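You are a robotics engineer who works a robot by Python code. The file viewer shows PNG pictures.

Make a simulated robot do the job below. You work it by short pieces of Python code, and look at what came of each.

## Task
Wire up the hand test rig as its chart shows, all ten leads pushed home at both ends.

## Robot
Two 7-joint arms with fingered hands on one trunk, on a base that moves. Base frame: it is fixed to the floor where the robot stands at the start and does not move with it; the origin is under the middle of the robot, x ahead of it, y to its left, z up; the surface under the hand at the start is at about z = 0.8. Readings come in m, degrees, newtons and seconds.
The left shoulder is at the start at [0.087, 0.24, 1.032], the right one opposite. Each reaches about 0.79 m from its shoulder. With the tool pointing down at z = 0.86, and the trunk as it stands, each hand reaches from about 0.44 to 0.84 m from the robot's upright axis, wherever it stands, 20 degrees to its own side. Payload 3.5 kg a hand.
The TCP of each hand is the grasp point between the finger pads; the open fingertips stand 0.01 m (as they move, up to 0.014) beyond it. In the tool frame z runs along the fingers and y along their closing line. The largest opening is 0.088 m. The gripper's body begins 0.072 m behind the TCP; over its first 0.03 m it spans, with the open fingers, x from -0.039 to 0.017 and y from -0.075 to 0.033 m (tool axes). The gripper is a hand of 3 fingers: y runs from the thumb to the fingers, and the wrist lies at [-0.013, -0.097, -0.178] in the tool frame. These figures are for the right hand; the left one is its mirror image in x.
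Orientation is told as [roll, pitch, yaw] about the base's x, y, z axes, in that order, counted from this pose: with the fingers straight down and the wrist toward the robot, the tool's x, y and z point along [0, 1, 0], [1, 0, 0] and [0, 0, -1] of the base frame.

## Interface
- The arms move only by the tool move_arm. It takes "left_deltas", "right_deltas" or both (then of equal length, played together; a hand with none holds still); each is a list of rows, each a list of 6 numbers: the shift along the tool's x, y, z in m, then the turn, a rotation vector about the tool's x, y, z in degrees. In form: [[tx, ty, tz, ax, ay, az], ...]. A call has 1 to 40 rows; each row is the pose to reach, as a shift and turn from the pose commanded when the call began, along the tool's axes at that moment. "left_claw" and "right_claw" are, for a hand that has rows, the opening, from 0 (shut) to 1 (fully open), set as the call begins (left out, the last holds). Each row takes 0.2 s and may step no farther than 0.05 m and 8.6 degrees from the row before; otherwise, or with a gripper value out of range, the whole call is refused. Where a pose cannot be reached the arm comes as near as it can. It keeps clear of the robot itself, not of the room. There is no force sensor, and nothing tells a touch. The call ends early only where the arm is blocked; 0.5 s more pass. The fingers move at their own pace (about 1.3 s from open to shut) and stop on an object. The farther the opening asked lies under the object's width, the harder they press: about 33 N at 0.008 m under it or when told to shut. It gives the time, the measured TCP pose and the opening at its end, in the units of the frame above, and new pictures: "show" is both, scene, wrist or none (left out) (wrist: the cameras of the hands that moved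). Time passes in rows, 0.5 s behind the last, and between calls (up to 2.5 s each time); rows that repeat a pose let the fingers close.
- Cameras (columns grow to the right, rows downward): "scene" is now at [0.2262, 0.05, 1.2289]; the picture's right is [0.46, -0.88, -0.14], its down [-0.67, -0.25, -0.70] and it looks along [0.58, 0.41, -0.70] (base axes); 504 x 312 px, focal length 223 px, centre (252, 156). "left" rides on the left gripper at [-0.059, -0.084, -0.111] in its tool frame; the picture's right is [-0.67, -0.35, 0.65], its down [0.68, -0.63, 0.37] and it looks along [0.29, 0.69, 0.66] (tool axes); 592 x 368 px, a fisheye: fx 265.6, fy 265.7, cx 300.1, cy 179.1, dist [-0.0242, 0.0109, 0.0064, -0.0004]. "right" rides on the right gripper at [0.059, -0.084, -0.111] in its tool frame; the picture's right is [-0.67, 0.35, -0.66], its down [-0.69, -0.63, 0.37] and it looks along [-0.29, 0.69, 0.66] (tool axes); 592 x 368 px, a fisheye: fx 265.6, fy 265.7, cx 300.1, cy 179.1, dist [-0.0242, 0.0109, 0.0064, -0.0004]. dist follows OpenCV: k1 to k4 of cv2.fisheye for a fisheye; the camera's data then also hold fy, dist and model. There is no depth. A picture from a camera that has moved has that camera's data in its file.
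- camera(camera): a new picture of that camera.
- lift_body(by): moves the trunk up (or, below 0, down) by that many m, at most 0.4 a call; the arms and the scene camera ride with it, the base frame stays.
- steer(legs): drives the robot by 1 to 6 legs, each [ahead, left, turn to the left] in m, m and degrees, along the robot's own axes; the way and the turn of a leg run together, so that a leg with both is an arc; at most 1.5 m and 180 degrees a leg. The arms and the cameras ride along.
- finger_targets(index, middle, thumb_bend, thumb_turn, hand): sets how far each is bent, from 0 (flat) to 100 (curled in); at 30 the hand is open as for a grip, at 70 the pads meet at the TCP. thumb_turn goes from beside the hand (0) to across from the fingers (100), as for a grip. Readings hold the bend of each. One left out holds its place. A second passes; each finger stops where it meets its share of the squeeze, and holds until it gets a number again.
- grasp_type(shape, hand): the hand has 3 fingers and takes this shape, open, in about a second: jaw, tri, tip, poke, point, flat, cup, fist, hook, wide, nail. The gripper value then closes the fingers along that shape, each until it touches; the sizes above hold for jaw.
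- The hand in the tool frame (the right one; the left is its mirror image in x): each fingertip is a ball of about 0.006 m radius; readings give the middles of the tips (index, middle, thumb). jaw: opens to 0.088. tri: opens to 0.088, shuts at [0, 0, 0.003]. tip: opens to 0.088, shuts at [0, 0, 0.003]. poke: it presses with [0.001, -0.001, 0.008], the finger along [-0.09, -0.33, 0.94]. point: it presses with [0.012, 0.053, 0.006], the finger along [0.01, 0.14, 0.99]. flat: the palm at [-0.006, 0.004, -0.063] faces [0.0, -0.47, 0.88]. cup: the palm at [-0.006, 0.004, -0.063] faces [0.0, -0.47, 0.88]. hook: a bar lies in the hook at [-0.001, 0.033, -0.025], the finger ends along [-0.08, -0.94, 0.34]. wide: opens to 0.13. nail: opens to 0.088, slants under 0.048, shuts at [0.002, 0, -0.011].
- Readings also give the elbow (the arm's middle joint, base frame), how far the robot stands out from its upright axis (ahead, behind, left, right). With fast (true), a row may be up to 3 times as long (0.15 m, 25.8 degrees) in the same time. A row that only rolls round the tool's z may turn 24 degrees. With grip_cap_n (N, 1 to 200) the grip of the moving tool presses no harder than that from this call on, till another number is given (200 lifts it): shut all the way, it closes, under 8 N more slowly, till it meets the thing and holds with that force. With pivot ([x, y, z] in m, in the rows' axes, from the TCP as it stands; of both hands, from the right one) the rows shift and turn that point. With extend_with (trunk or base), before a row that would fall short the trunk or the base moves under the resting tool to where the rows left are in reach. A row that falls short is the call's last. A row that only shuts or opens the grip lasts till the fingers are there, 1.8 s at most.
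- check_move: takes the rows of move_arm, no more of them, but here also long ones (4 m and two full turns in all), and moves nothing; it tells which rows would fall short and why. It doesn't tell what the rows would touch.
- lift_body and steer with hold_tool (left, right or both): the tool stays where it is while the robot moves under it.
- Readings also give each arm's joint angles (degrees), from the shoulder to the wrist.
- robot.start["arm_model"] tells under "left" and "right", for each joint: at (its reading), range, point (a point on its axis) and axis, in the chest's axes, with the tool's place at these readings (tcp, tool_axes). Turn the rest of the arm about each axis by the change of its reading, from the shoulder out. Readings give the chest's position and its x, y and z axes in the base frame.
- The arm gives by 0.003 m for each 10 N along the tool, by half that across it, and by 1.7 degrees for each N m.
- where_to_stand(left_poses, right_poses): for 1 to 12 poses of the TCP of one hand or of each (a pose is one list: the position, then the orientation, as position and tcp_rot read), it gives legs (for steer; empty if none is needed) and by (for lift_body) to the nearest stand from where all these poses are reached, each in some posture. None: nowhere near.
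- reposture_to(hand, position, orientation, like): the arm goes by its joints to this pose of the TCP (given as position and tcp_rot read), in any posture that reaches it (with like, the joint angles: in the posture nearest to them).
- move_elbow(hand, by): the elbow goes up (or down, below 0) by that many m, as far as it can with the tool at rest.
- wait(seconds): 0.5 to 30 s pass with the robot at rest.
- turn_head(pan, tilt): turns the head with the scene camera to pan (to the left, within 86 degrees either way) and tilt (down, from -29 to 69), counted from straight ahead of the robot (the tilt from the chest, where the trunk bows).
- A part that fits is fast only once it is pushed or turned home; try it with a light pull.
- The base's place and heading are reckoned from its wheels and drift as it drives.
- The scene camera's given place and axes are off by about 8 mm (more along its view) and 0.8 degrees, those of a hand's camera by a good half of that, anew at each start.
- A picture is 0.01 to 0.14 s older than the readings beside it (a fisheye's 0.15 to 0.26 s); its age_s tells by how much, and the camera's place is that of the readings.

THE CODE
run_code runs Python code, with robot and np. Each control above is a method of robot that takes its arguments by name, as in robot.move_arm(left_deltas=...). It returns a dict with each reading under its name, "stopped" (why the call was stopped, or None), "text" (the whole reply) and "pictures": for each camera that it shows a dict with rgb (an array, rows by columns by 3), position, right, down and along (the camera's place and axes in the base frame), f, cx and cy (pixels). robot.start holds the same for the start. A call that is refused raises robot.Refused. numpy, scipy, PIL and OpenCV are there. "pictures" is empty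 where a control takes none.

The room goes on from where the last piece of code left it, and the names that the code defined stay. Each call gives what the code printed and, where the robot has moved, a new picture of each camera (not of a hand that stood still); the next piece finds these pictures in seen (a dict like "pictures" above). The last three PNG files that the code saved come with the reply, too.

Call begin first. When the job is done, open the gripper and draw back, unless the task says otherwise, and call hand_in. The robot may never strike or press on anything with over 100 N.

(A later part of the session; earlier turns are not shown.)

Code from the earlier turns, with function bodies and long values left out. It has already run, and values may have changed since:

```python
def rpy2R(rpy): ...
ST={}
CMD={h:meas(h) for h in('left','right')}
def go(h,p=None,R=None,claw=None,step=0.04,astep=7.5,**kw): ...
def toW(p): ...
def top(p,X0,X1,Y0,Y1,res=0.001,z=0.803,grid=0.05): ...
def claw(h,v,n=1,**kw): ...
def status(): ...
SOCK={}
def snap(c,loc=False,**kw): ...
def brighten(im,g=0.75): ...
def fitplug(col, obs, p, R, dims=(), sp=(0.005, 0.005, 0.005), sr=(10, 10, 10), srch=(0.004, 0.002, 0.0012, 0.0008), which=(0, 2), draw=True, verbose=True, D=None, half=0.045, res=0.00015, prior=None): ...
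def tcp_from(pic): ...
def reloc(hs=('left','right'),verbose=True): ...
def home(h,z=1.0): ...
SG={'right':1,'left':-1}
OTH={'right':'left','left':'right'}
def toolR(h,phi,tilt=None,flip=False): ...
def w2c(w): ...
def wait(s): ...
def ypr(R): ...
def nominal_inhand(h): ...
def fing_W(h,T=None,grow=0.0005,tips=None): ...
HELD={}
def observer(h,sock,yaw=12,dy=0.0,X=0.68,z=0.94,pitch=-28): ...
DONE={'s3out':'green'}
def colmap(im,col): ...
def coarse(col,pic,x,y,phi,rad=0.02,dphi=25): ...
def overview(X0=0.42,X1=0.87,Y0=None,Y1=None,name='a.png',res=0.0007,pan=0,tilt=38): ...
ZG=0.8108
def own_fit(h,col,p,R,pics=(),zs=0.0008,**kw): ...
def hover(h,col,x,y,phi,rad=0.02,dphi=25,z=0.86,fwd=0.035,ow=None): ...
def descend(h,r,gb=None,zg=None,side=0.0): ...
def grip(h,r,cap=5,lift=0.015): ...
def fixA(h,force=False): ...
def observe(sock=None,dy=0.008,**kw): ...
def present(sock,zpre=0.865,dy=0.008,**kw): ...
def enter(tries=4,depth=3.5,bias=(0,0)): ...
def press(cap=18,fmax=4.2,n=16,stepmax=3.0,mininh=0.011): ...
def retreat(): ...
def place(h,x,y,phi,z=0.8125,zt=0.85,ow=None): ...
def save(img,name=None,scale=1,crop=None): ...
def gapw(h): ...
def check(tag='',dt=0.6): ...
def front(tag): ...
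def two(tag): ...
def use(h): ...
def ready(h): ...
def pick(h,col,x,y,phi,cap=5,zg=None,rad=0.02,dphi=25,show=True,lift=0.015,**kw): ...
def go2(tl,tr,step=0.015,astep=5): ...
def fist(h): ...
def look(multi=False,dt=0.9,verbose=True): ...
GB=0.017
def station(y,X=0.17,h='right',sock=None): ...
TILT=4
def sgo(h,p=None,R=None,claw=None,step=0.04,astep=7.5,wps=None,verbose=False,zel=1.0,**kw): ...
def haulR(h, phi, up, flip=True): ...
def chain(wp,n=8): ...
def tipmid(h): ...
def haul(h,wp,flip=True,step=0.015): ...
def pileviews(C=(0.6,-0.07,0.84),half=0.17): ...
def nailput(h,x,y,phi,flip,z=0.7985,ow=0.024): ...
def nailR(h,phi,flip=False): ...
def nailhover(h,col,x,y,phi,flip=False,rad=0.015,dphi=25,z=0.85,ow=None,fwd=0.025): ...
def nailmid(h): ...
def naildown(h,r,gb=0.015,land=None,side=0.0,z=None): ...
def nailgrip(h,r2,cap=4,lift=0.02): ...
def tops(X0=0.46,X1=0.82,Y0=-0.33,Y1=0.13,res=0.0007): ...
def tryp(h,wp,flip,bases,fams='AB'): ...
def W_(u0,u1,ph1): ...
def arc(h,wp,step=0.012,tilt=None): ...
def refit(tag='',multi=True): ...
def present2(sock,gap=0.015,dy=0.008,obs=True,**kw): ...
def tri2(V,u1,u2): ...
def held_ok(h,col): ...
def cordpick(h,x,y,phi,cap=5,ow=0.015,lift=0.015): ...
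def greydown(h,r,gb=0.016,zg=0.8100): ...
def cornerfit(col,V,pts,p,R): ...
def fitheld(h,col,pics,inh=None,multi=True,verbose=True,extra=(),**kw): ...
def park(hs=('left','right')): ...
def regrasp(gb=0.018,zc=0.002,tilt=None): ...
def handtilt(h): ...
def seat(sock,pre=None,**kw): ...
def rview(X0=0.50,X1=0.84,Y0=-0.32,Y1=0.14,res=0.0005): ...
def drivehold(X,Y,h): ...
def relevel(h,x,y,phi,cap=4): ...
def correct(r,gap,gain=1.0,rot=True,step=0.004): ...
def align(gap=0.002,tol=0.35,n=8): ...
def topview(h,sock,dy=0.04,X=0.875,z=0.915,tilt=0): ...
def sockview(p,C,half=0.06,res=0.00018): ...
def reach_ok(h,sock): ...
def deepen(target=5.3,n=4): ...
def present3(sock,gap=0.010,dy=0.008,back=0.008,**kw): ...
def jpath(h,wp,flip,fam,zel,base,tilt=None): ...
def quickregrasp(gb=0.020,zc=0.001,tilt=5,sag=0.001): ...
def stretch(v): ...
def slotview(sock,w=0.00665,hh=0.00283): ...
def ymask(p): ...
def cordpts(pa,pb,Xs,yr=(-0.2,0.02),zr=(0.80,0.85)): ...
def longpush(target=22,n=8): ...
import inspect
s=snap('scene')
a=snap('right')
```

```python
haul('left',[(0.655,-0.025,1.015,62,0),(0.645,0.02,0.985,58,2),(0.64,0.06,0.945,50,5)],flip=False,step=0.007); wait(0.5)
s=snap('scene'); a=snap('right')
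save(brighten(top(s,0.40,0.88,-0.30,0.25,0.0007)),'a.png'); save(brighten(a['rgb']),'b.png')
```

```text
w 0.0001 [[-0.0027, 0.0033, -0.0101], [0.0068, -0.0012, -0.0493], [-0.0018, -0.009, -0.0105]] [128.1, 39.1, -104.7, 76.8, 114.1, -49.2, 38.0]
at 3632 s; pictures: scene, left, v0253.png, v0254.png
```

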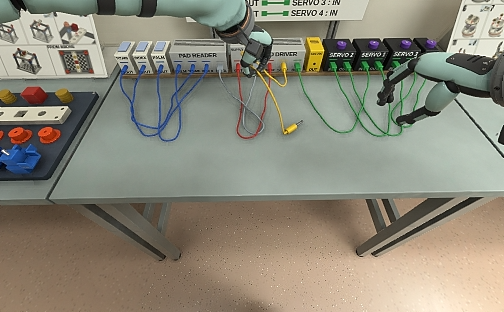

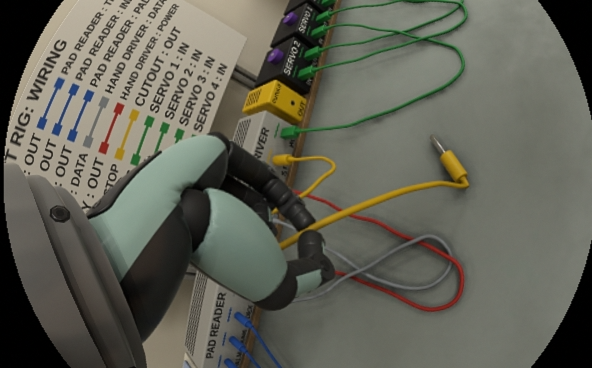

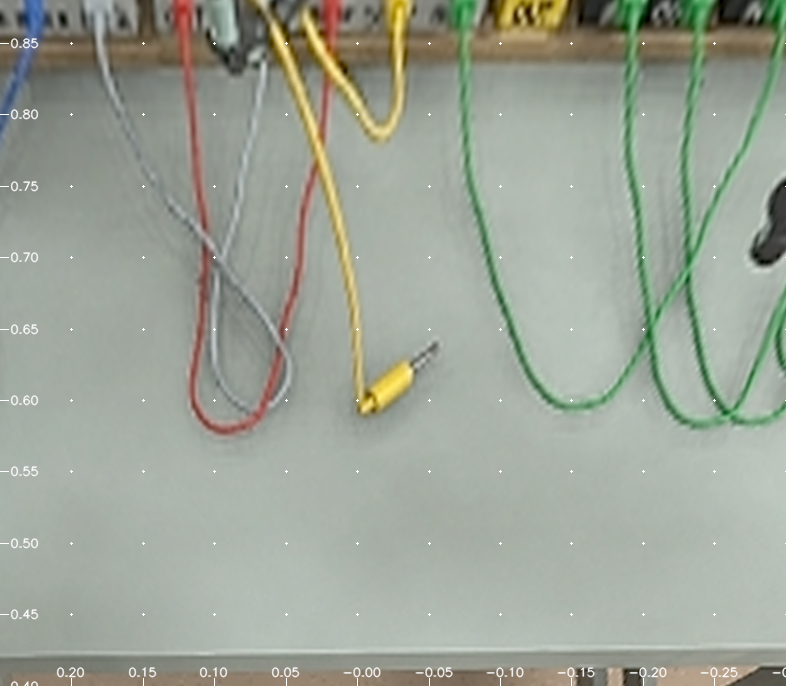

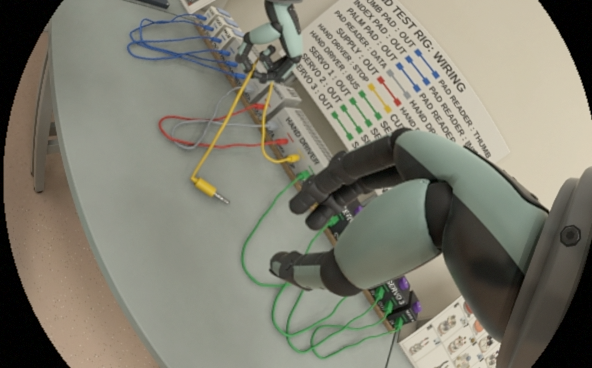

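```python
haul('left',[(0.642,0.095,0.91,42,8),(0.648,0.122,0.875,34,10)],flip=False,step=0.007); wait(0.5)
s=snap('scene'); a=snap('right')
save(brighten(top(s,0.40,0.88,-0.30,0.25,0.0007)),'a.png'); save(brighten(a['rgb']),'b.png')
```

```text
w 0.0001 [[-0.0027, 0.0033, -0.0101], [0.0068, -0.0012, -0.0493], [-0.0018, -0.009, -0.0105]] [114.9, 46.7, -100.5, 80.2, 110.0, -41.5, 10.6]
at 3638 s; pictures: scene, left, v0255.png, v0256.png
```

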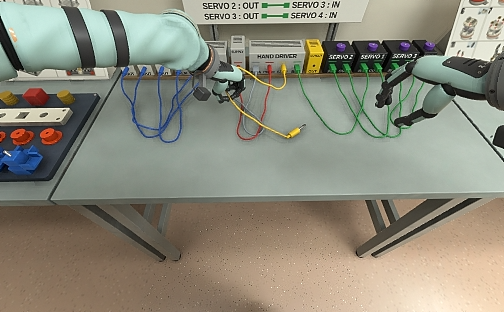

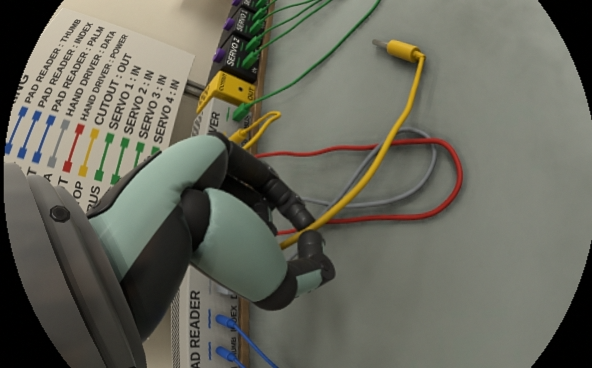

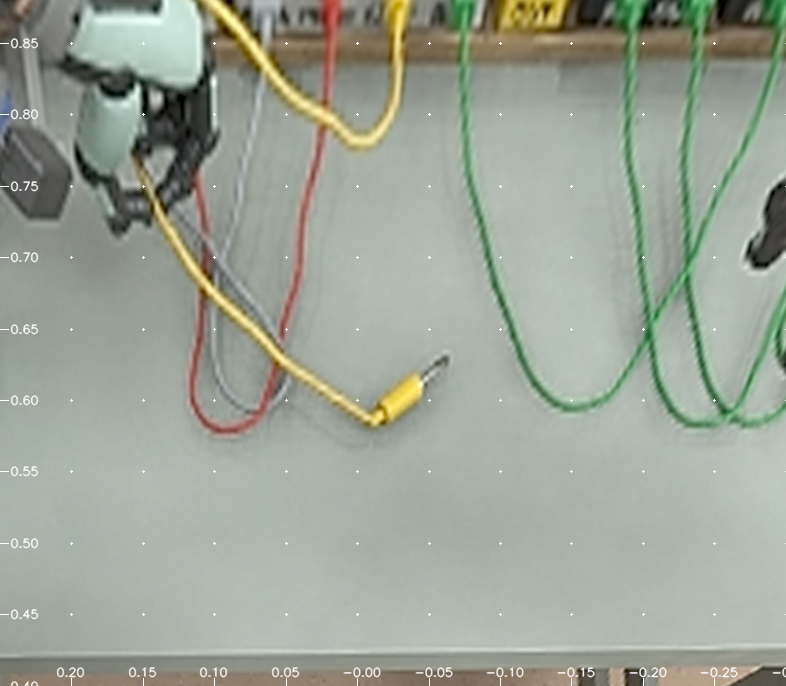

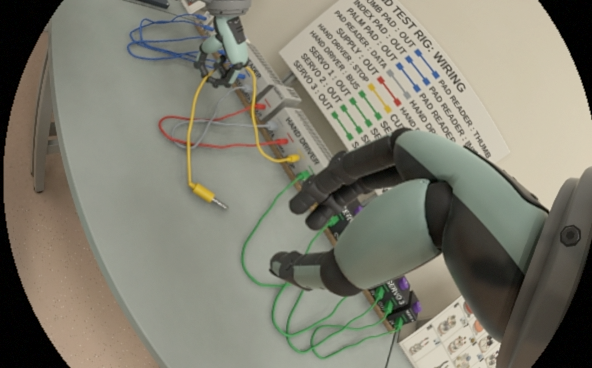

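```python
wp=[(0.625,-0.058,0.86,-49,15),(0.60,-0.03,0.81,-49,15),(0.60,-0.03,0.84,-49,15),(0.62,-0.05,0.85,-20,15),(0.63,-0.06,0.85,0,15)]
tryp('right',wp,False,[(-0.013,0.079)],'A')
print(TILT,GB,ZG)
```

```text
right flip False (-0.013, 0.079) [('A', 1.02, 0.0, 41), ('A', 1.1, 0.0, 29), ('A', 1.18, 0.006, 1)]
4 0.017 0.8108
at 3638 s; pictures: none, as the robot has not moved
```

```python
ready('right')
sgo('right',[0.56,-0.09,0.95],toolR('right',-35))
r=hover('right','yellow',0.603,-0.032,-49)
print(r['p'],ypr(r['R']),r['ninl'],r['n'])
save(brighten(r['pic']['rgb']),'a.png')
```

```text
fit yellow p [ 0.6107 -0.0486  0.808 ] ypr [-50.9   0.4   0. ] sd mm [0.26 0.14 0.52] deg [0.03 1.14 0.6 ] inl [121] of [121] {}
coarse score 0.58
[ 0.6107 -0.0486  0.808 ] [-50.8554   0.355    0.0098] [121] [121]
at 3641 s; pictures: scene, right, v0257.png
```

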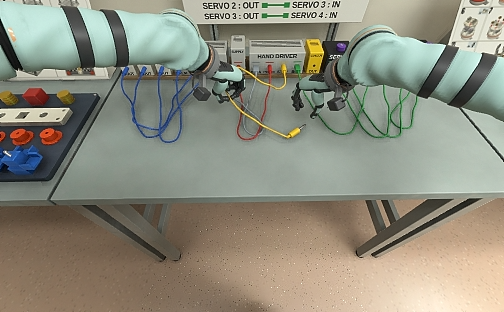

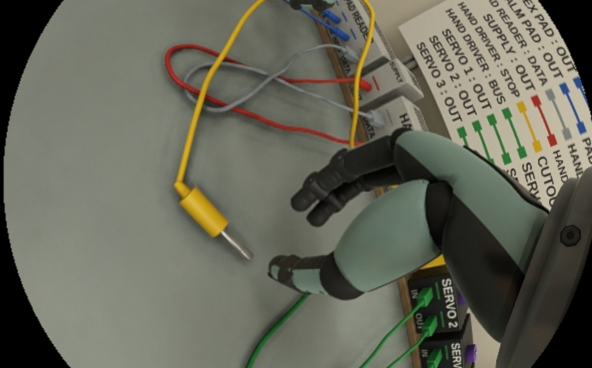

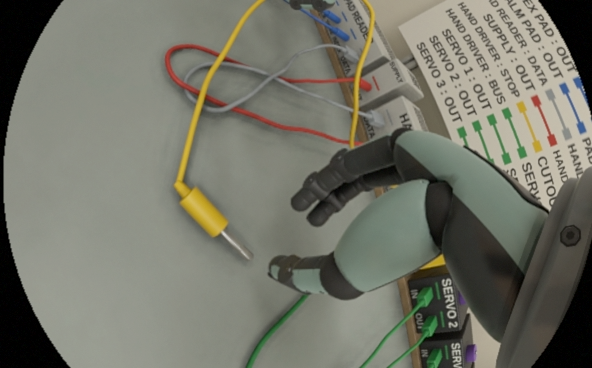

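```python
r2=descend('right',r,gb=0.0165,zg=0.8100)
f=grip('right',r2,cap=4.5)
a=snap('right'); save(brighten(a['rgb']),'a.png')
```

```text
fit yellow p [ 0.6109 -0.0476  0.809 ] ypr [-51.4  -0.4   0. ] sd mm [0.29 0.18 0.33] deg [0.01 1.45 1.12] inl [98] of [101] {}
xy error mm [-2.5  2.4  0. ]
w 0.0118 [[0.0085, 0.0103, 0.0035], [-0.0074, 0.0097, 0.0029], [0.0001, -0.0137, 0.0023]] inh [-17.2  -1.9   3.1] ypr [-52.2  -0.7  -0.1] inl [63] [63]
at 3651 s; pictures: scene, right, v0258.png
```

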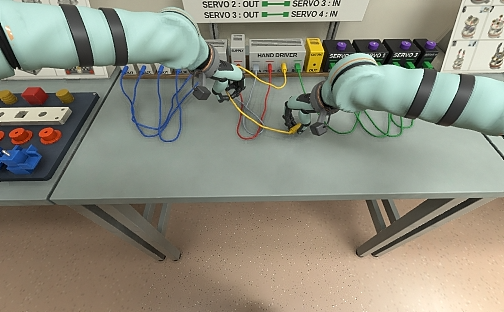

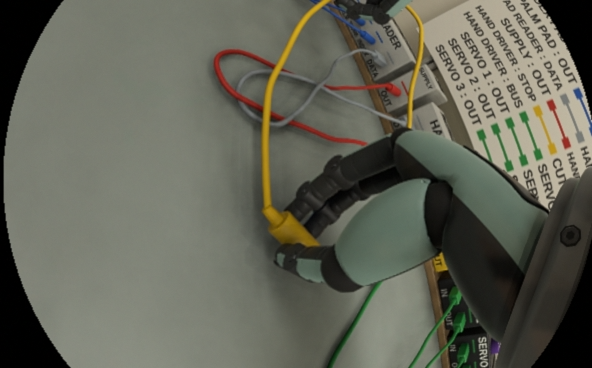

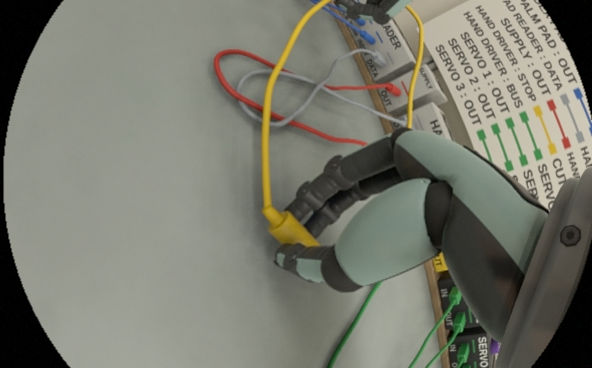

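```python
haul('left',[(0.635,0.085,0.865,15,5)],flip=False,step=0.01)
claw('left',0.62,n=6,verbose=False); wait(0.5)
sgo('left',CMD['left'][0]+[0,0.005,0.07],None,step=0.015); wait(0.5)
s=snap('scene'); a=snap('right')
save(brighten(top(s,0.40,0.88,-0.30,0.25,0.0007)),'a.png')
```

```text
w 0.0001 [[-0.0027, 0.0033, -0.0101], [0.0068, -0.0012, -0.0493], [-0.0018, -0.009, -0.0105]] [107.2, 41.3, -88.1, 69.9, 130.9, -52.9, -19.8]
at 3657 s; pictures: scene, left, v0259.png
```

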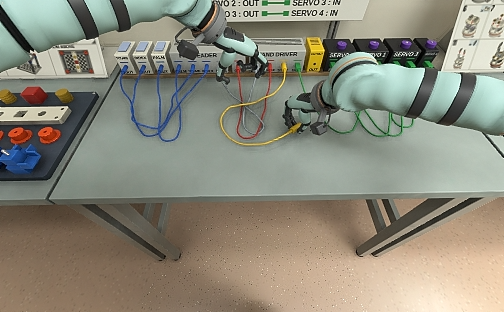

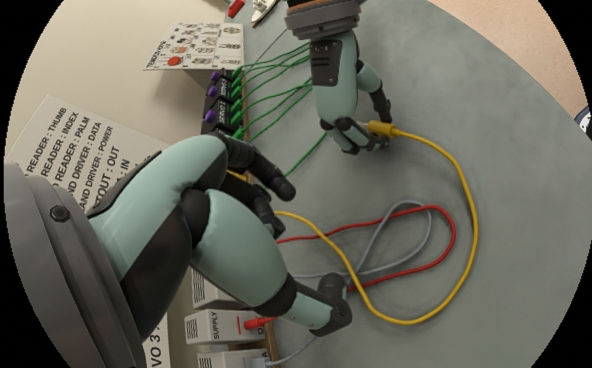

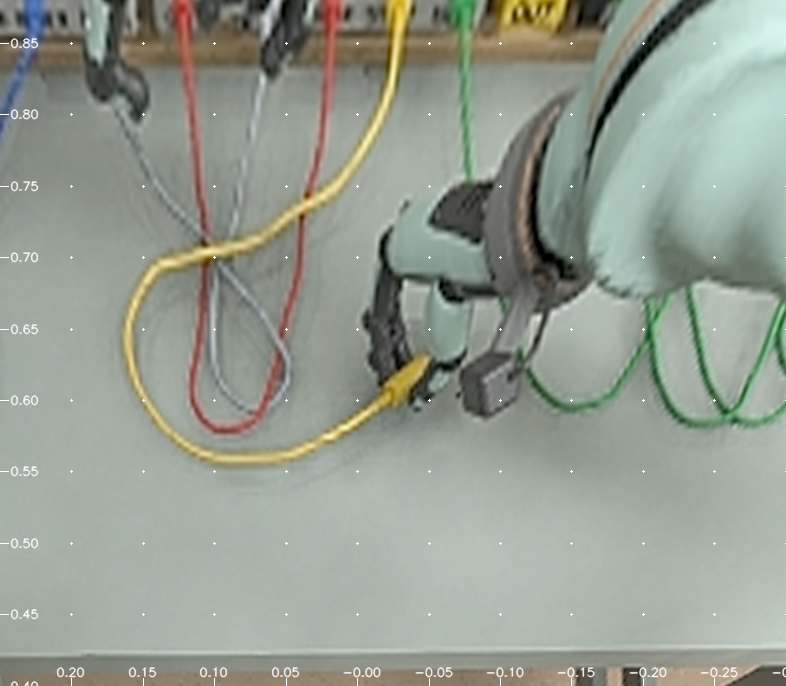

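```python
sgo('left',[0.56,0.2,1.0],rpy2R([0,-15,-35])); fist('left')
sgo('left',*home('left'))
arc('right',[(0.602,-0.036,0.865,-50),(0.63,-0.07,0.87,-25),(0.65,-0.09,0.87,0)],step=0.01)
refit('carried')
s=snap('scene')
save(brighten(top(s,0.40,0.88,-0.30,0.25,0.0007)),'a.png'); status()
```

```text
carried w 0.0106 centre [-2.4 -0.8  3.3] axis [-1.   -0.05  0.02] ypr [-2.9 -2.8 -0.2] [62] [63]
left [0.4645 0.3028 1.0003] [ -0.1 -14.8 -25.1] cmderr [-2.3  3.5  0.3] w 0.0804 fist q [132.6, 107.1, -102.6, 139.5, 89.2, -51.6, 60.8] elb [0.156 0.596 1.158]
right [ 0.6521 -0.0907  0.8686] [-3.9  0.2 89.9] cmderr [ 2.1 -0.7 -1.4] w 0.0106 tri q [89.8, 48.0, -57.9, 54.7, 140.2, -91.6, -42.6] elb [ 0.38  -0.277  1.035]
base [-0.0132  0.0794 -0.5788] chest [0.0446 0.0822 1.0492] t 3668.1
at 3668 s; pictures: scene, right, left, v0260.png
```

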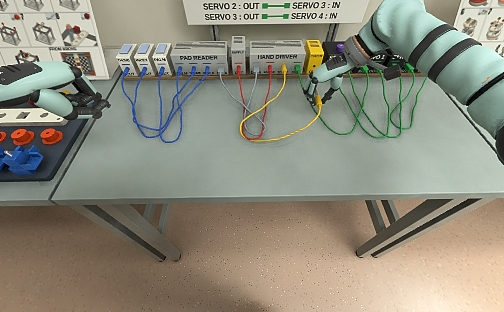

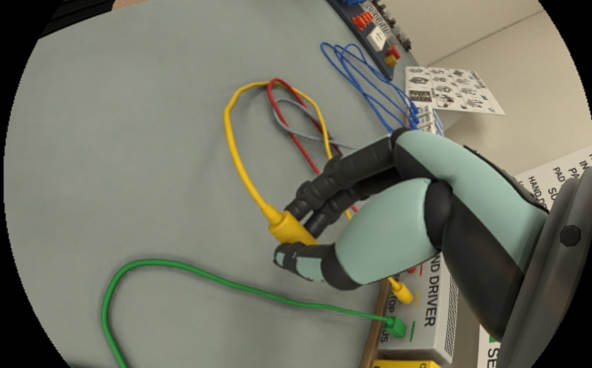

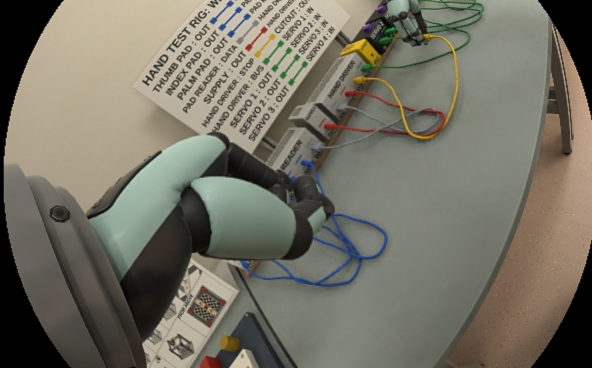

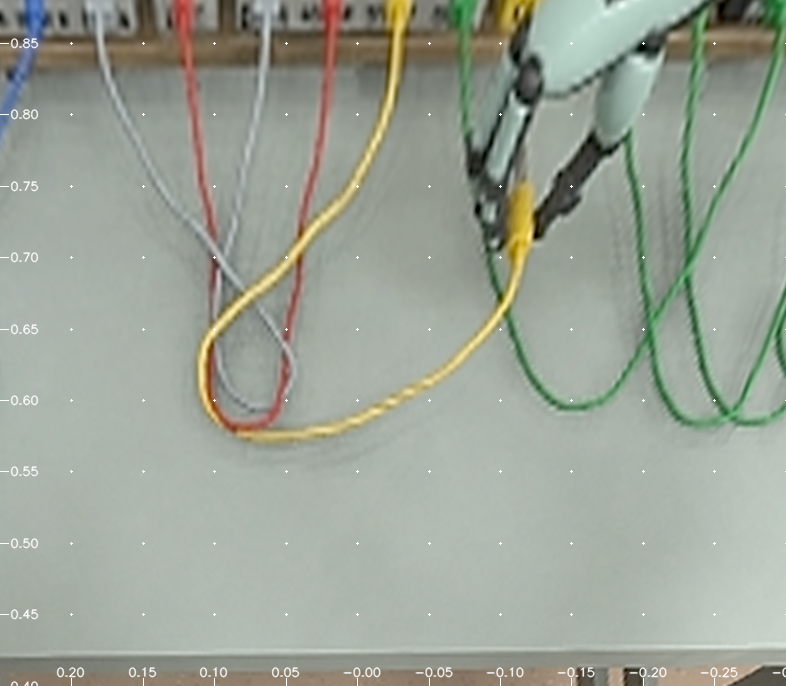

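```python
drivehold(0.16,-0.05,'right')
arc('right',[(0.64,-0.07,0.93,0),(0.64,-0.08,0.99,0),(0.67,-0.14,0.99,0)],step=0.012)
wait(0.6); status()
s=snap('scene')
save(brighten(top(s,0.40,0.88,-0.30,0.25,0.0007)),'a.png')
```

```text
left [0.637  0.1804 1.0011] [ -0.  -14.7 -24.9] cmderr [-0.2 -0.2  0.1] w 0.0804 fist q [133.0, 107.2, -102.3, 139.4, 90.0, -52.1, 60.6] elb [0.33  0.471 1.156]
right [ 0.6686 -0.1415  0.9908] [-4.   0.1 90.2] cmderr [-1.4 -1.5  0.8] w 0.0106 tri q [98.8, 66.9, -58.1, 103.9, 139.8, -81.6, -8.2] elb [ 0.504 -0.467  1.101]
base [ 0.16   -0.0448 -0.1788] chest [ 0.2183 -0.0433  1.048 ] t 3678.8
at 3679 s; pictures: scene, right, left, v0261.png
```

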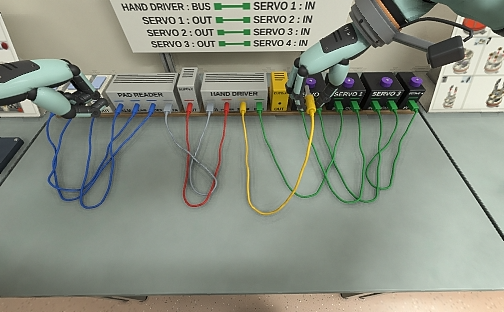

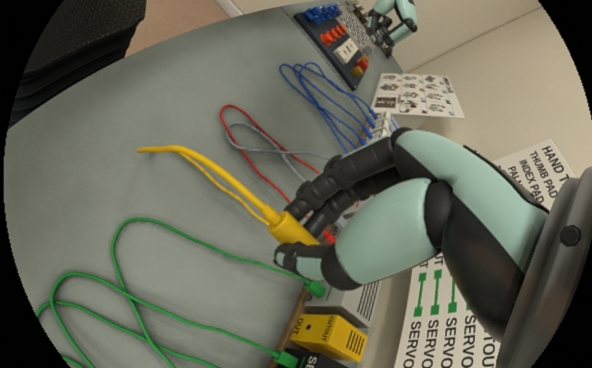

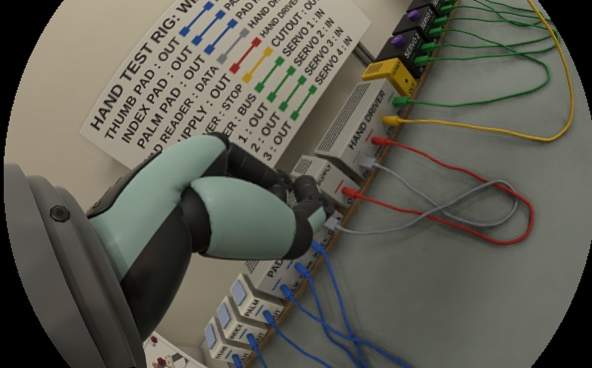

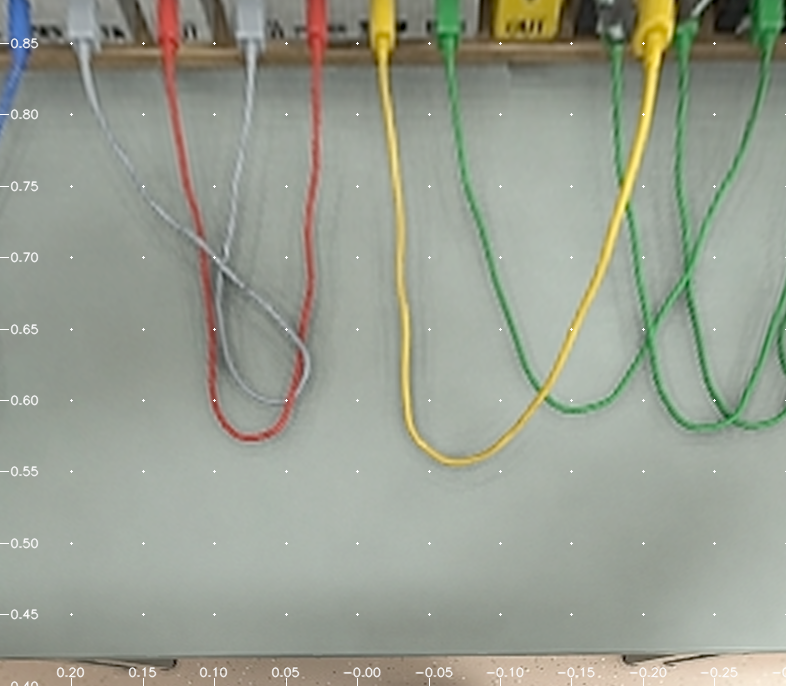

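```python
arc('right',[(0.73,-0.135,0.93,0),(0.75,-0.128,0.87,0)],step=0.012)
sgo('left',[0.72,0.03,0.93],rpy2R([0,-22,-12]))
reloc(('left',)); refit('before')
print(SOCK['cutout'])
a=snap('left'); save(brighten(a['rgb']),'a.png')
```

```text
loc left 1577 n 55 / 55 face 12 med 0.07 d mm [ 2.3 -1.1  0. ] deg [ 0.03 -0.08 -0.02] sd [0.06 0.17 0.16]
reloc: base [ 0.16   -0.0448 -0.1788] -> [ 0.1622 -0.0458 -0.2   ]
before w 0.0106 centre [-2.3 -1.2  2.8] axis [-1.   -0.02  0.02] ypr [-1.  -2.6 -0.2] [55] [63]
[ 0.85   -0.1242  0.8409]
at 3686 s; pictures: scene, right, left, v0262.png
```

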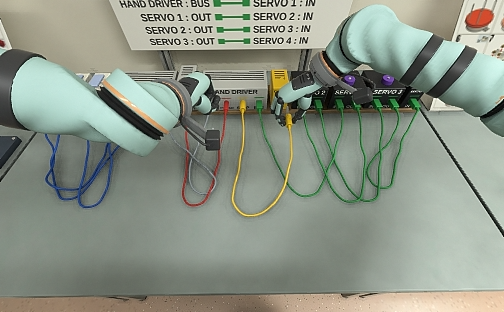

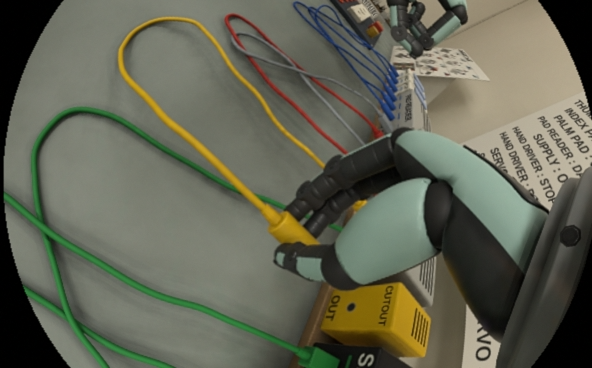

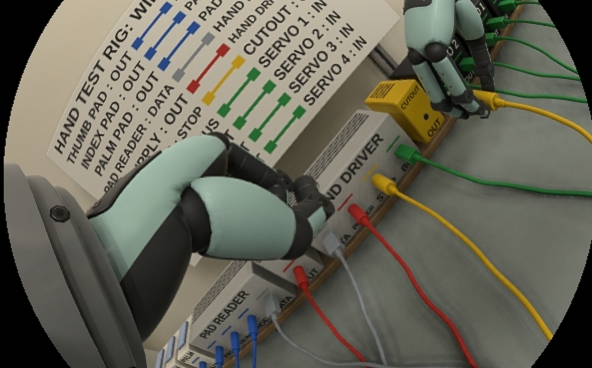

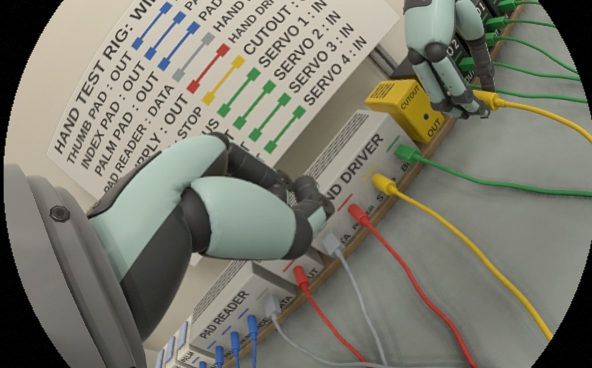

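```python
arc('right',[(0.785,-0.1242,0.8435,0)],step=0.01)
HELD['sock']='cutout'; observe('cutout',dy=0.012); r=look(multi=True); correct(r,0.006); look()
print(align(gap=0.002,tol=0.4,n=5), handtilt('right'))
save(slotview('cutout',0.0036,0.0036),'a.png')
```

```text
tip [-19.21  -4.41   2.27] ypr [-1.1 -3.1 -0.1] gap 49.2 inh [-16.9  -2.    2.4] hand-cmd [-1.2 -1.9 -0.8] inl [60, 52] [60, 65] loc 15 47 w 0.0106
tip [-6.69  0.23  1.12] ypr [-0.6 -0.6  0. ] gap 36.7 inh [-16.9  -2.2   2.1] hand-cmd [-1.9 -1.1 -0.2] inl [61, 32] [61, 46] loc 15 50 w 0.0106
tip [-1.02 -0.62  1.47] ypr [-1.3 -1.6  0.1] gap 31.0 inh [-16.7  -2.7   1.4] hand-cmd [-0.7 -0.9 -0.3] inl [59, 32] [59, 45] loc 17 50 w 0.0106
tip [-1.64  1.46 -1.66] ypr [1.3 1.4 0.1] gap 31.6 inh [-17.   -1.8   2.3] hand-cmd [-0.5 -1.  -0.1] inl [60, 31] [60, 48] loc 15 51 w 0.0113
tip [-2.16 -1.02  1.64] ypr [-1.5 -1.1  0.1] gap 32.1 inh [-17.   -2.5   1.6] hand-cmd [-0.7 -0.6  0.5] inl [63, 33] [63, 44] loc 17 48 w 0.0127
tip [-2.32 -0.02  0.13] ypr [-0.2 -0.5  0.1] gap 32.3 inh [-17.   -2.5   1.6] hand-cmd [-1.  -0.4  0.2] inl [63, 35] [63, 50] loc 15 48 w 0.0127
True 0.3717411478538321
at 3700 s; pictures: scene, right, left, v0263.png
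```

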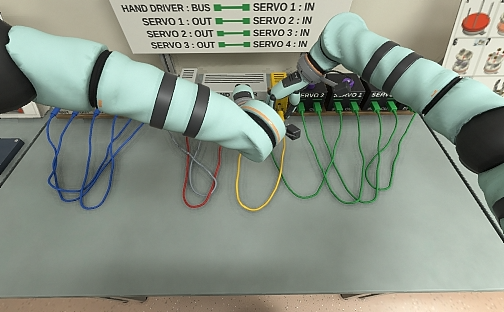

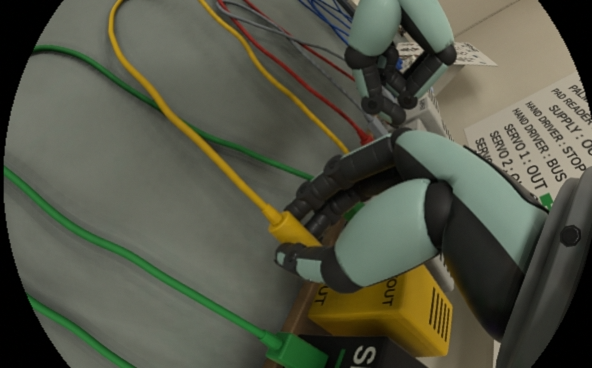

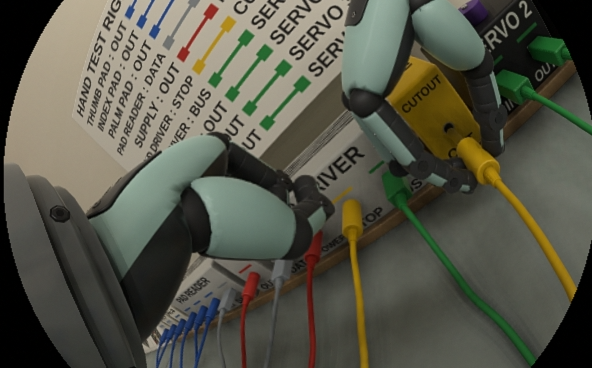

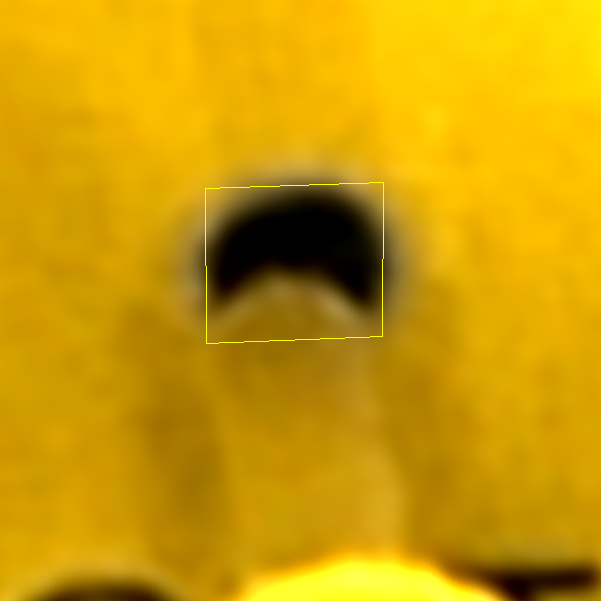

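```python
h='right'
claw(h,0,n=2,grip_cap_n=7,verbose=False); r=look()
HELD['b0']=(r['T'][0]-CMD[h][0])[0]*1e3; print('b0',HELD['b0'])
r=longpush(target=16)
save(brighten(HELD['pics'][1]['rgb']),'a.png')
```

```text
tip [-2.02  0.75  2.25] ypr [ 0.8 -3.   0.1] gap 32.0 inh [-17.3  -2.3   0.8] hand-cmd [-1.  -0.4  0.1] inl [55, 34] [55, 54] loc 15 48 w 0.012
b0 -0.9855966789890092
tip [ 4.27 -0.93  1.77] ypr [-1.4 -2.4  0.2] gap 25.7 inh [-17.2  -2.9   1.1] hand-cmd [-0.6 -0.4  0.1] inl [58, 28] [58, 44] loc 15 49 w 0.0121
tip [ 8.29 -1.3   2.16] ypr [-0.9 -0.7  0.2] gap 21.7 inh [-17.2  -2.9   1.5] hand-cmd [-1.1 -0.4  0.7] inl [59, 25] [60, 37] loc 15 49 w 0.0121
tip [11.75 -1.44  2.09] ypr [-0.8 -0.5  0.2] gap 18.2 inh [-16.3  -2.9   1.5] hand-cmd [-1.3 -0.2  0.5] inl [61, 16] [61, 24] loc 12 49 w 0.0122
tip [15.64 -1.91  2.4 ] ypr [-1.1 -0.3  0.2] gap 14.3 inh [-15.8  -3.1   1.6] hand-cmd [-1.4  0.1  0.9] inl [57, 7] [57, 13] loc 12 50 w 0.0116
tip [17.73 -2.1   2.81] ypr [-0.9 -1.3 -0.2] gap 12.3 inh [-14.3  -2.8   1.6] hand-cmd [-2.2 -0.1  0.7] inl [56, 6] [56, 16] loc 13 50 w 0.0126
at 3711 s; pictures: scene, right, v0264.png
```

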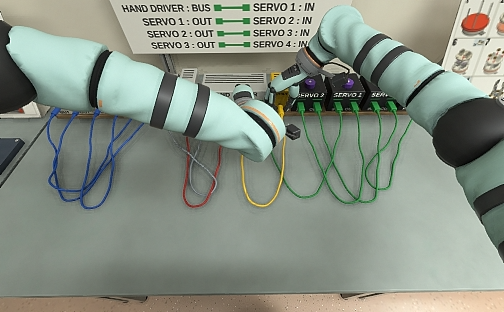

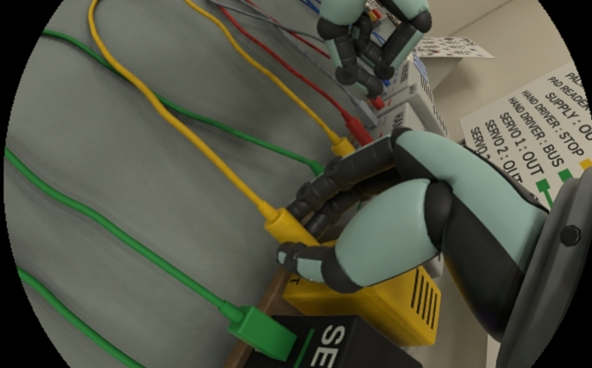

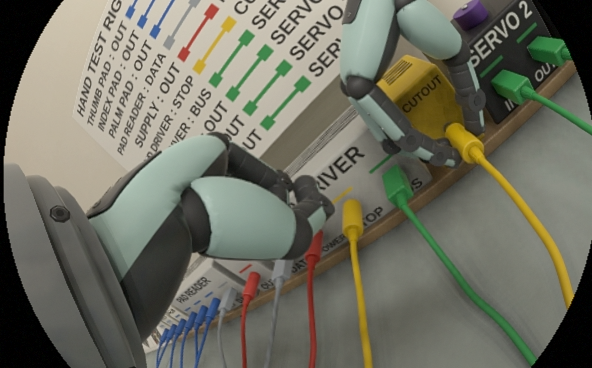

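```python
r=HELD['r']; r['p']=np.array([r['p'][0],SOCK['cutout'][1]-0.0004,SOCK['cutout'][2]+0.0006]); r['R']=np.eye(3)
r=quickregrasp(gb=0.0195,tilt=7,sag=0.0005)
print(ST['right_fingertips'])
save(np.vstack([brighten(HELD['pics'][0]['rgb']),brighten(HELD['pics'][1]['rgb'])]),'a.png')
```

```text
tip [17.43 -2.84  3.71] ypr [-1.6 -3.1  0.2] gap 12.5 inh [-20.7  -1.    2.2] hand-cmd [-2.1 -0.7  0.9] inl [59, 1] [61, 1] loc 18 49 w 0.0227
grip point err [-1.2 -0.4 -0.1]
tip [17.72 -2.15  2.81] ypr [-0.6 -2.3  0.1] gap 12.3 inh [-20.7  -1.5   2.4] hand-cmd [-1.9 -0.   0.6] inl [43, 9] [43, 15] loc 17 50 w 0.0124
[[0.007, 0.0109, 0.0021], [-0.0068, 0.0114, 0.0026], [0.0003, -0.0117, 0.0022]]
at 3717 s; pictures: scene, right, v0265.png
```

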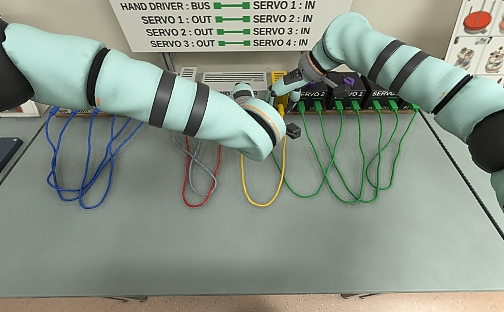

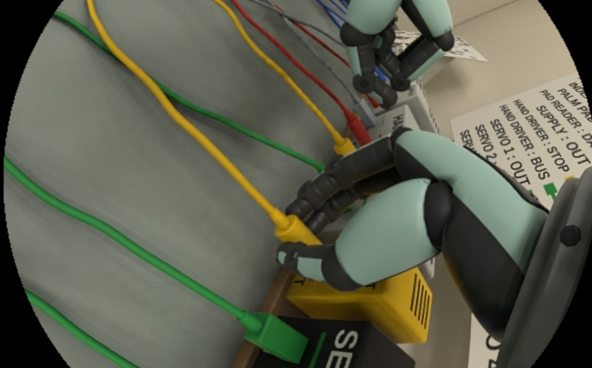

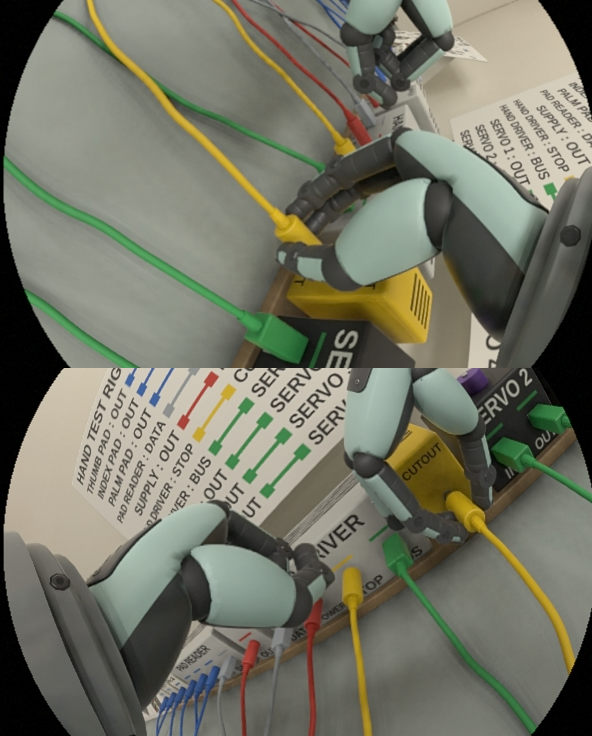

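```python
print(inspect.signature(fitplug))
def axisfit(sock,col,pics,gap0,h=None):
    sph=fing_W(h,tcp_from([q for q in pics if q['name']==h][0])) if h else None
    best=None
    for dg in (0,-1.5,1.5,-3):
        p0=SOCK[sock]-[(gap0+dg)*1e-3,0,0]
        f=fitplug(col,[(q,None,sph) for q in pics],p0,np.eye(3),srch=(0.002,0.0012,0.0008),sp=(0.004,0.0001,0.0001),sr=(1,1,1),prior=(p0,np.eye(3)),verbose=False,res=0.00011,half=0.04)
        if best is None or sum(f['ninl'])>sum(best['ninl']): best=f
    return best
f=axisfit('cutout','yellow',HELD['pics'],11,'right'); print((f['p']-SOCK['cutout'])*1e3,ypr(f['R']),f['ninl'],f['n'])
save(slotview('cutout',0.0036,0.0036),'a.png')
```

```text
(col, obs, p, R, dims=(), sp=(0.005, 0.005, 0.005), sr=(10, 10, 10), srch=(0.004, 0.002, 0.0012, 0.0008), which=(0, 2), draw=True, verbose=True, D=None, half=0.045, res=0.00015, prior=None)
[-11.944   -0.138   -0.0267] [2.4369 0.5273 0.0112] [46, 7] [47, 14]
at 3717 s; pictures: v0266.png
```

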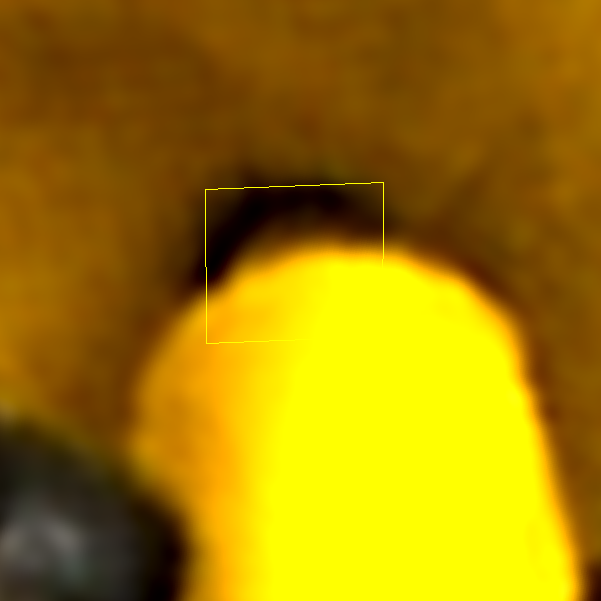

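```python
def lookax(dt=0.9):
    h=HELD['h']; wait(dt); a=snap(h,True,verbose=False); b=snap(OTH[h],True,verbose=False); HELD['pics']=(a,b)
    f=axisfit(HELD['sock'],HELD['col'],(a,b),HELD['g'],h); T=tcp_from(a); HELD['g']=g=(0.85-f['p'][0])*1e3
    defl=HELD['b0']-(T[0]-CMD[h][0])[0]*1e3; inh=T[1].T@(f['p']-T[0])*1e3
    print('gap %.2f defl %.1f'%(g,defl),'inh',inh.round(1),'ypr',ypr(f['R']).round(1),f['ninl'],f['n'],'hand-cmd',((T[0]-CMD[h][0])*1e3).round(1),'w',ST[h+'_gripper_width']); HELD['f']=f
    return g,defl,inh
HELD['g']=11.9
claw('right',0,n=3,grip_cap_n=17,verbose=False); g,defl,inh=lookax()
for i in range(5):
    if g<3 or defl>4.5 or abs(inh[0])<13: break
    go('right',CMD['right'][0]+[0.003,0.0002,0],None,step=0.002,verbose=False); g,defl,inh=lookax()
save(slotview('cutout',0.0036,0.0036),'a.png')
```

```text
gap 11.72 defl 0.7 inh [-20.8   0.3   4.1] ypr [ 1.8 -0.4 -0. ] [44, 5] [44, 12] hand-cmd [-1.7 -0.   0.6] w 0.0103
gap 11.70 defl 2.4 inh [-19.5  -0.1   4. ] ypr [ 1.4 -0.2 -0. ] [49, 2] [49, 13] hand-cmd [-3.4  0.1  0.7] w 0.0102
gap 10.30 defl 3.1 inh [-18.6  -0.6   4.5] ypr [0.4 0.9 0. ] [42, 2] [42, 10] hand-cmd [-4.1  0.4  1.4] w 0.0104
gap 6.50 defl 1.8 inh [-18.2  -0.6   4. ] ypr [1.4 0.9 0. ] [45, 11] [45, 21] hand-cmd [-2.8  0.2  0.9] w 0.0101
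gap 4.29 defl 2.7 inh [-18.2  -0.1   3.9] ypr [1.7 0.2 0. ] [44, 4] [44, 14] hand-cmd [-3.7 -0.5  0.8] w 0.0101
gap 1.54 defl 2.8 inh [-18.1  -0.1   3.7] ypr [2.2 0.7 0. ] [44, 10] [44, 21] hand-cmd [-3.8 -0.7  0.6] w 0.0102
at 3727 s; pictures: scene, right, v0267.png
```

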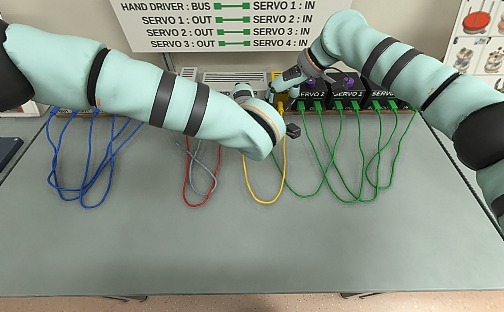

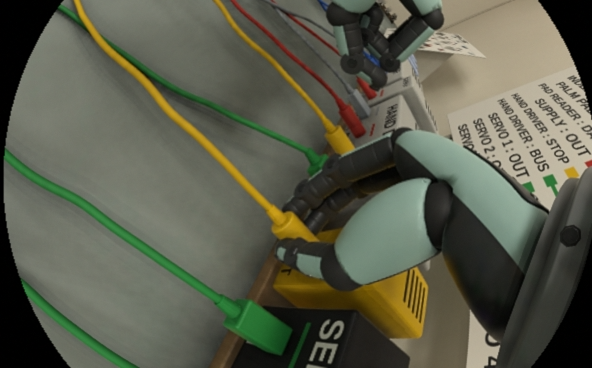

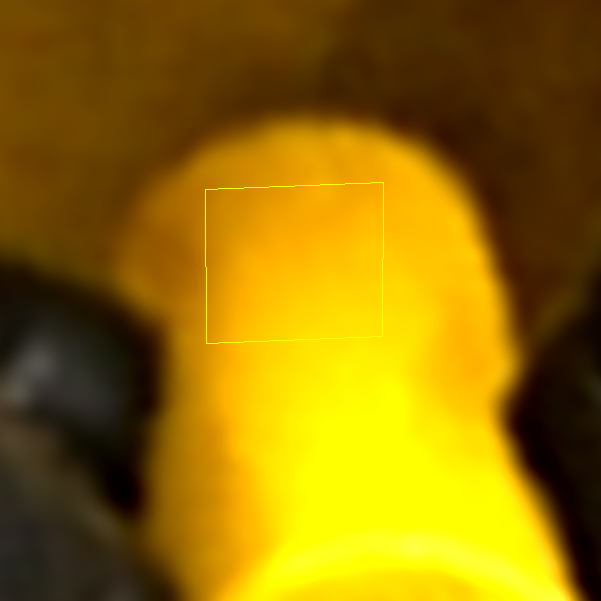

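```python
for i in range(4):
    g0=g
    go('right',CMD['right'][0]+[0.0015,0.0002,0],None,step=0.002,verbose=False); g,defl,inh=lookax()
    if defl>4.6 or abs(inh[0])<14: break
save(slotview('cutout',0.0036,0.0036),'a.png')
```

```text
gap 0.28 defl 2.7 inh [-17.8  -0.3   3.6] ypr [1.5 0.5 0. ] [43, 8] [43, 18] hand-cmd [-3.7 -0.7  0.6] w 0.0102
gap 0.36 defl 3.8 inh [-17.3  -0.2   3.8] ypr [1.4 0.7 0. ] [44, 5] [44, 15] hand-cmd [-4.8 -1.   0.9] w 0.0102
gap 0.36 defl 4.7 inh [-16.6  -0.4   3.8] ypr [0.6 0.1 0. ] [44, 1] [44, 6] hand-cmd [-5.6 -1.   0.9] w 0.01
at 3730 s; pictures: scene, v0268.png
```

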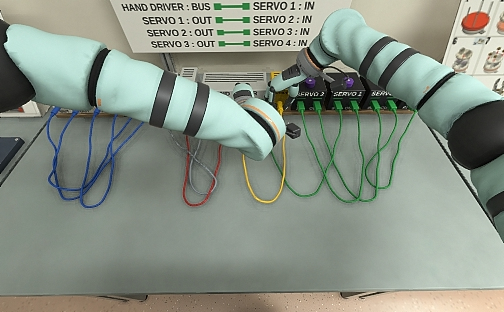

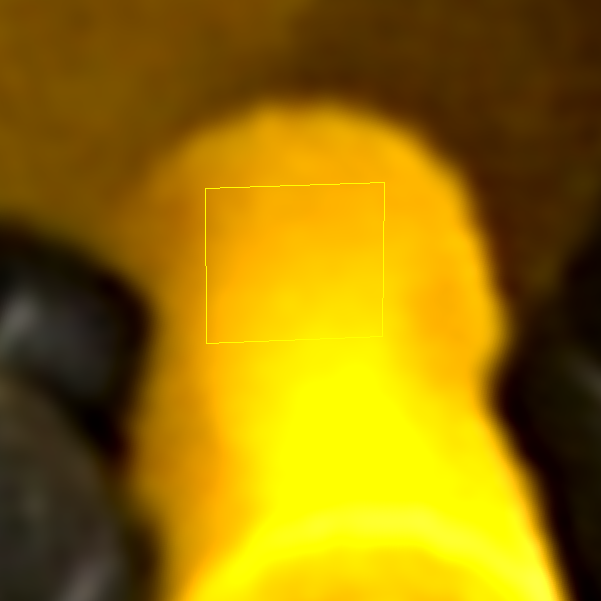

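```python
h='right'
go(h,CMD[h][0]-[defl*0.8e-3,0,0],None,step=0.002,verbose=False)
claw(h,w2c(0.022),n=3,verbose=False); lookax()
go(h,CMD[h][0]+[-0.006,0,0.0],None,step=0.004,verbose=False)
go(h,CMD[h][0]+[-0.003,0,0.03],None,step=0.01,verbose=False); wait(0.7)
a=snap('right',True,verbose=False); b=snap('left',True,verbose=False)
f=axisfit('cutout','yellow',(a,b),0.5,'right'); print((f['p']-SOCK['cutout'])*1e3,ypr(f['R']),f['ninl'],f['n']); DONE['cutout']='yellow'
sgo('left',wps=[(CMD['left'][0]+[-0.04,0.04,0.05],None)])
sgo('right',CMD['right'][0]+[-0.08,-0.05,0.07],None)
print(DONE, SG)
```

```text
gap 0.23 defl 0.3 inh [-16.3   0.2   2.8] ypr [ 0.  -0.4 -0. ] [37, 1] [39, 1] hand-cmd [-1.3 -1.4 -0.1] w 0.0229
[-0.0682  0.0031 -0.0007] [-0.0057 -0.4951  0.    ] [38, 1] [38, 1]
{'s3out': 'green', 's4in': 'green', 's2out': 'green', 's3in': 'green', 'rINDEX': 'blue', 'dDATA': 'grey', 'dBUS': 'green', 's1in': 'green', 's2in': 'green', 's1out': 'green', 'thumb': 'blue', 'rTHUMB': 'blue', 'index': 'blue', 'palm': 'blue', 'rPALM': 'blue', 'supply': 'red', 'dPOWER': 'red', 'rDATA': 'grey', 'dSTOP': 'yellow', 'cutout': 'yellow'} {'right': 1, 'left': -1}
at 3738 s; pictures: scene, right, left
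```

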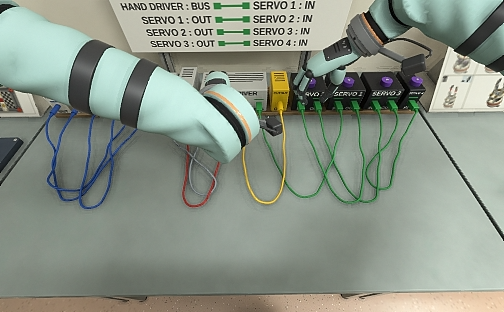

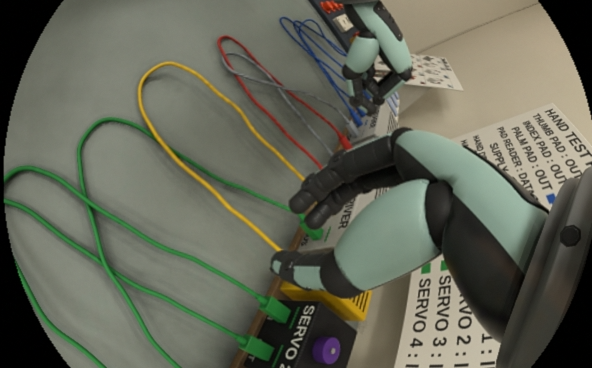

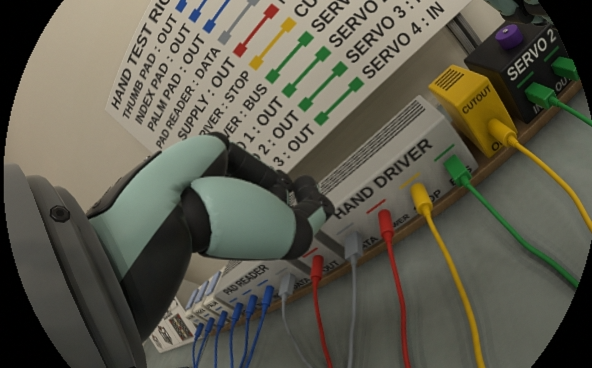

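```python
sgo('left',*home('left'))
fist('right')
VP=[]
def sweep(h,ys,X=0.80,z=0.905,tilt=2):
    for y in ys:
        sgo(h,[X,y,z],toolR(h,0,tilt),step=0.025); wait(0.9)
        q=snap(h,True,verbose=False); VP.append(q)
        print(h,y,'cam',q['position'].round(3),'nloc',q['nloc'],'d',((q['position']-q['prior'][0])*1e3).round(1),'elb',toW(ST[h+'_elbow']).round(2))
sweep('right',[-0.16,-0.21,-0.26])
save(np.vstack([brighten(q['rgb']) for q in VP[-2:]]),'a.png')
```

```text
right -0.16 cam [ 0.738 -0.238  1.005] nloc 22 d [-1.6  0.6 -0.4] elb [ 0.56 -0.4   1.05]
right -0.21 cam [ 0.736 -0.287  1.004] nloc 23 d [-0.6 -0.1 -0.5] elb [ 0.54 -0.43  1.05]
right -0.26 cam [ 0.736 -0.338  1.007] nloc 22 d [-0.8  0.1  0.1] elb [ 0.53 -0.44  1.05]
at 3748 s; pictures: scene, right, left, v0269.png
```

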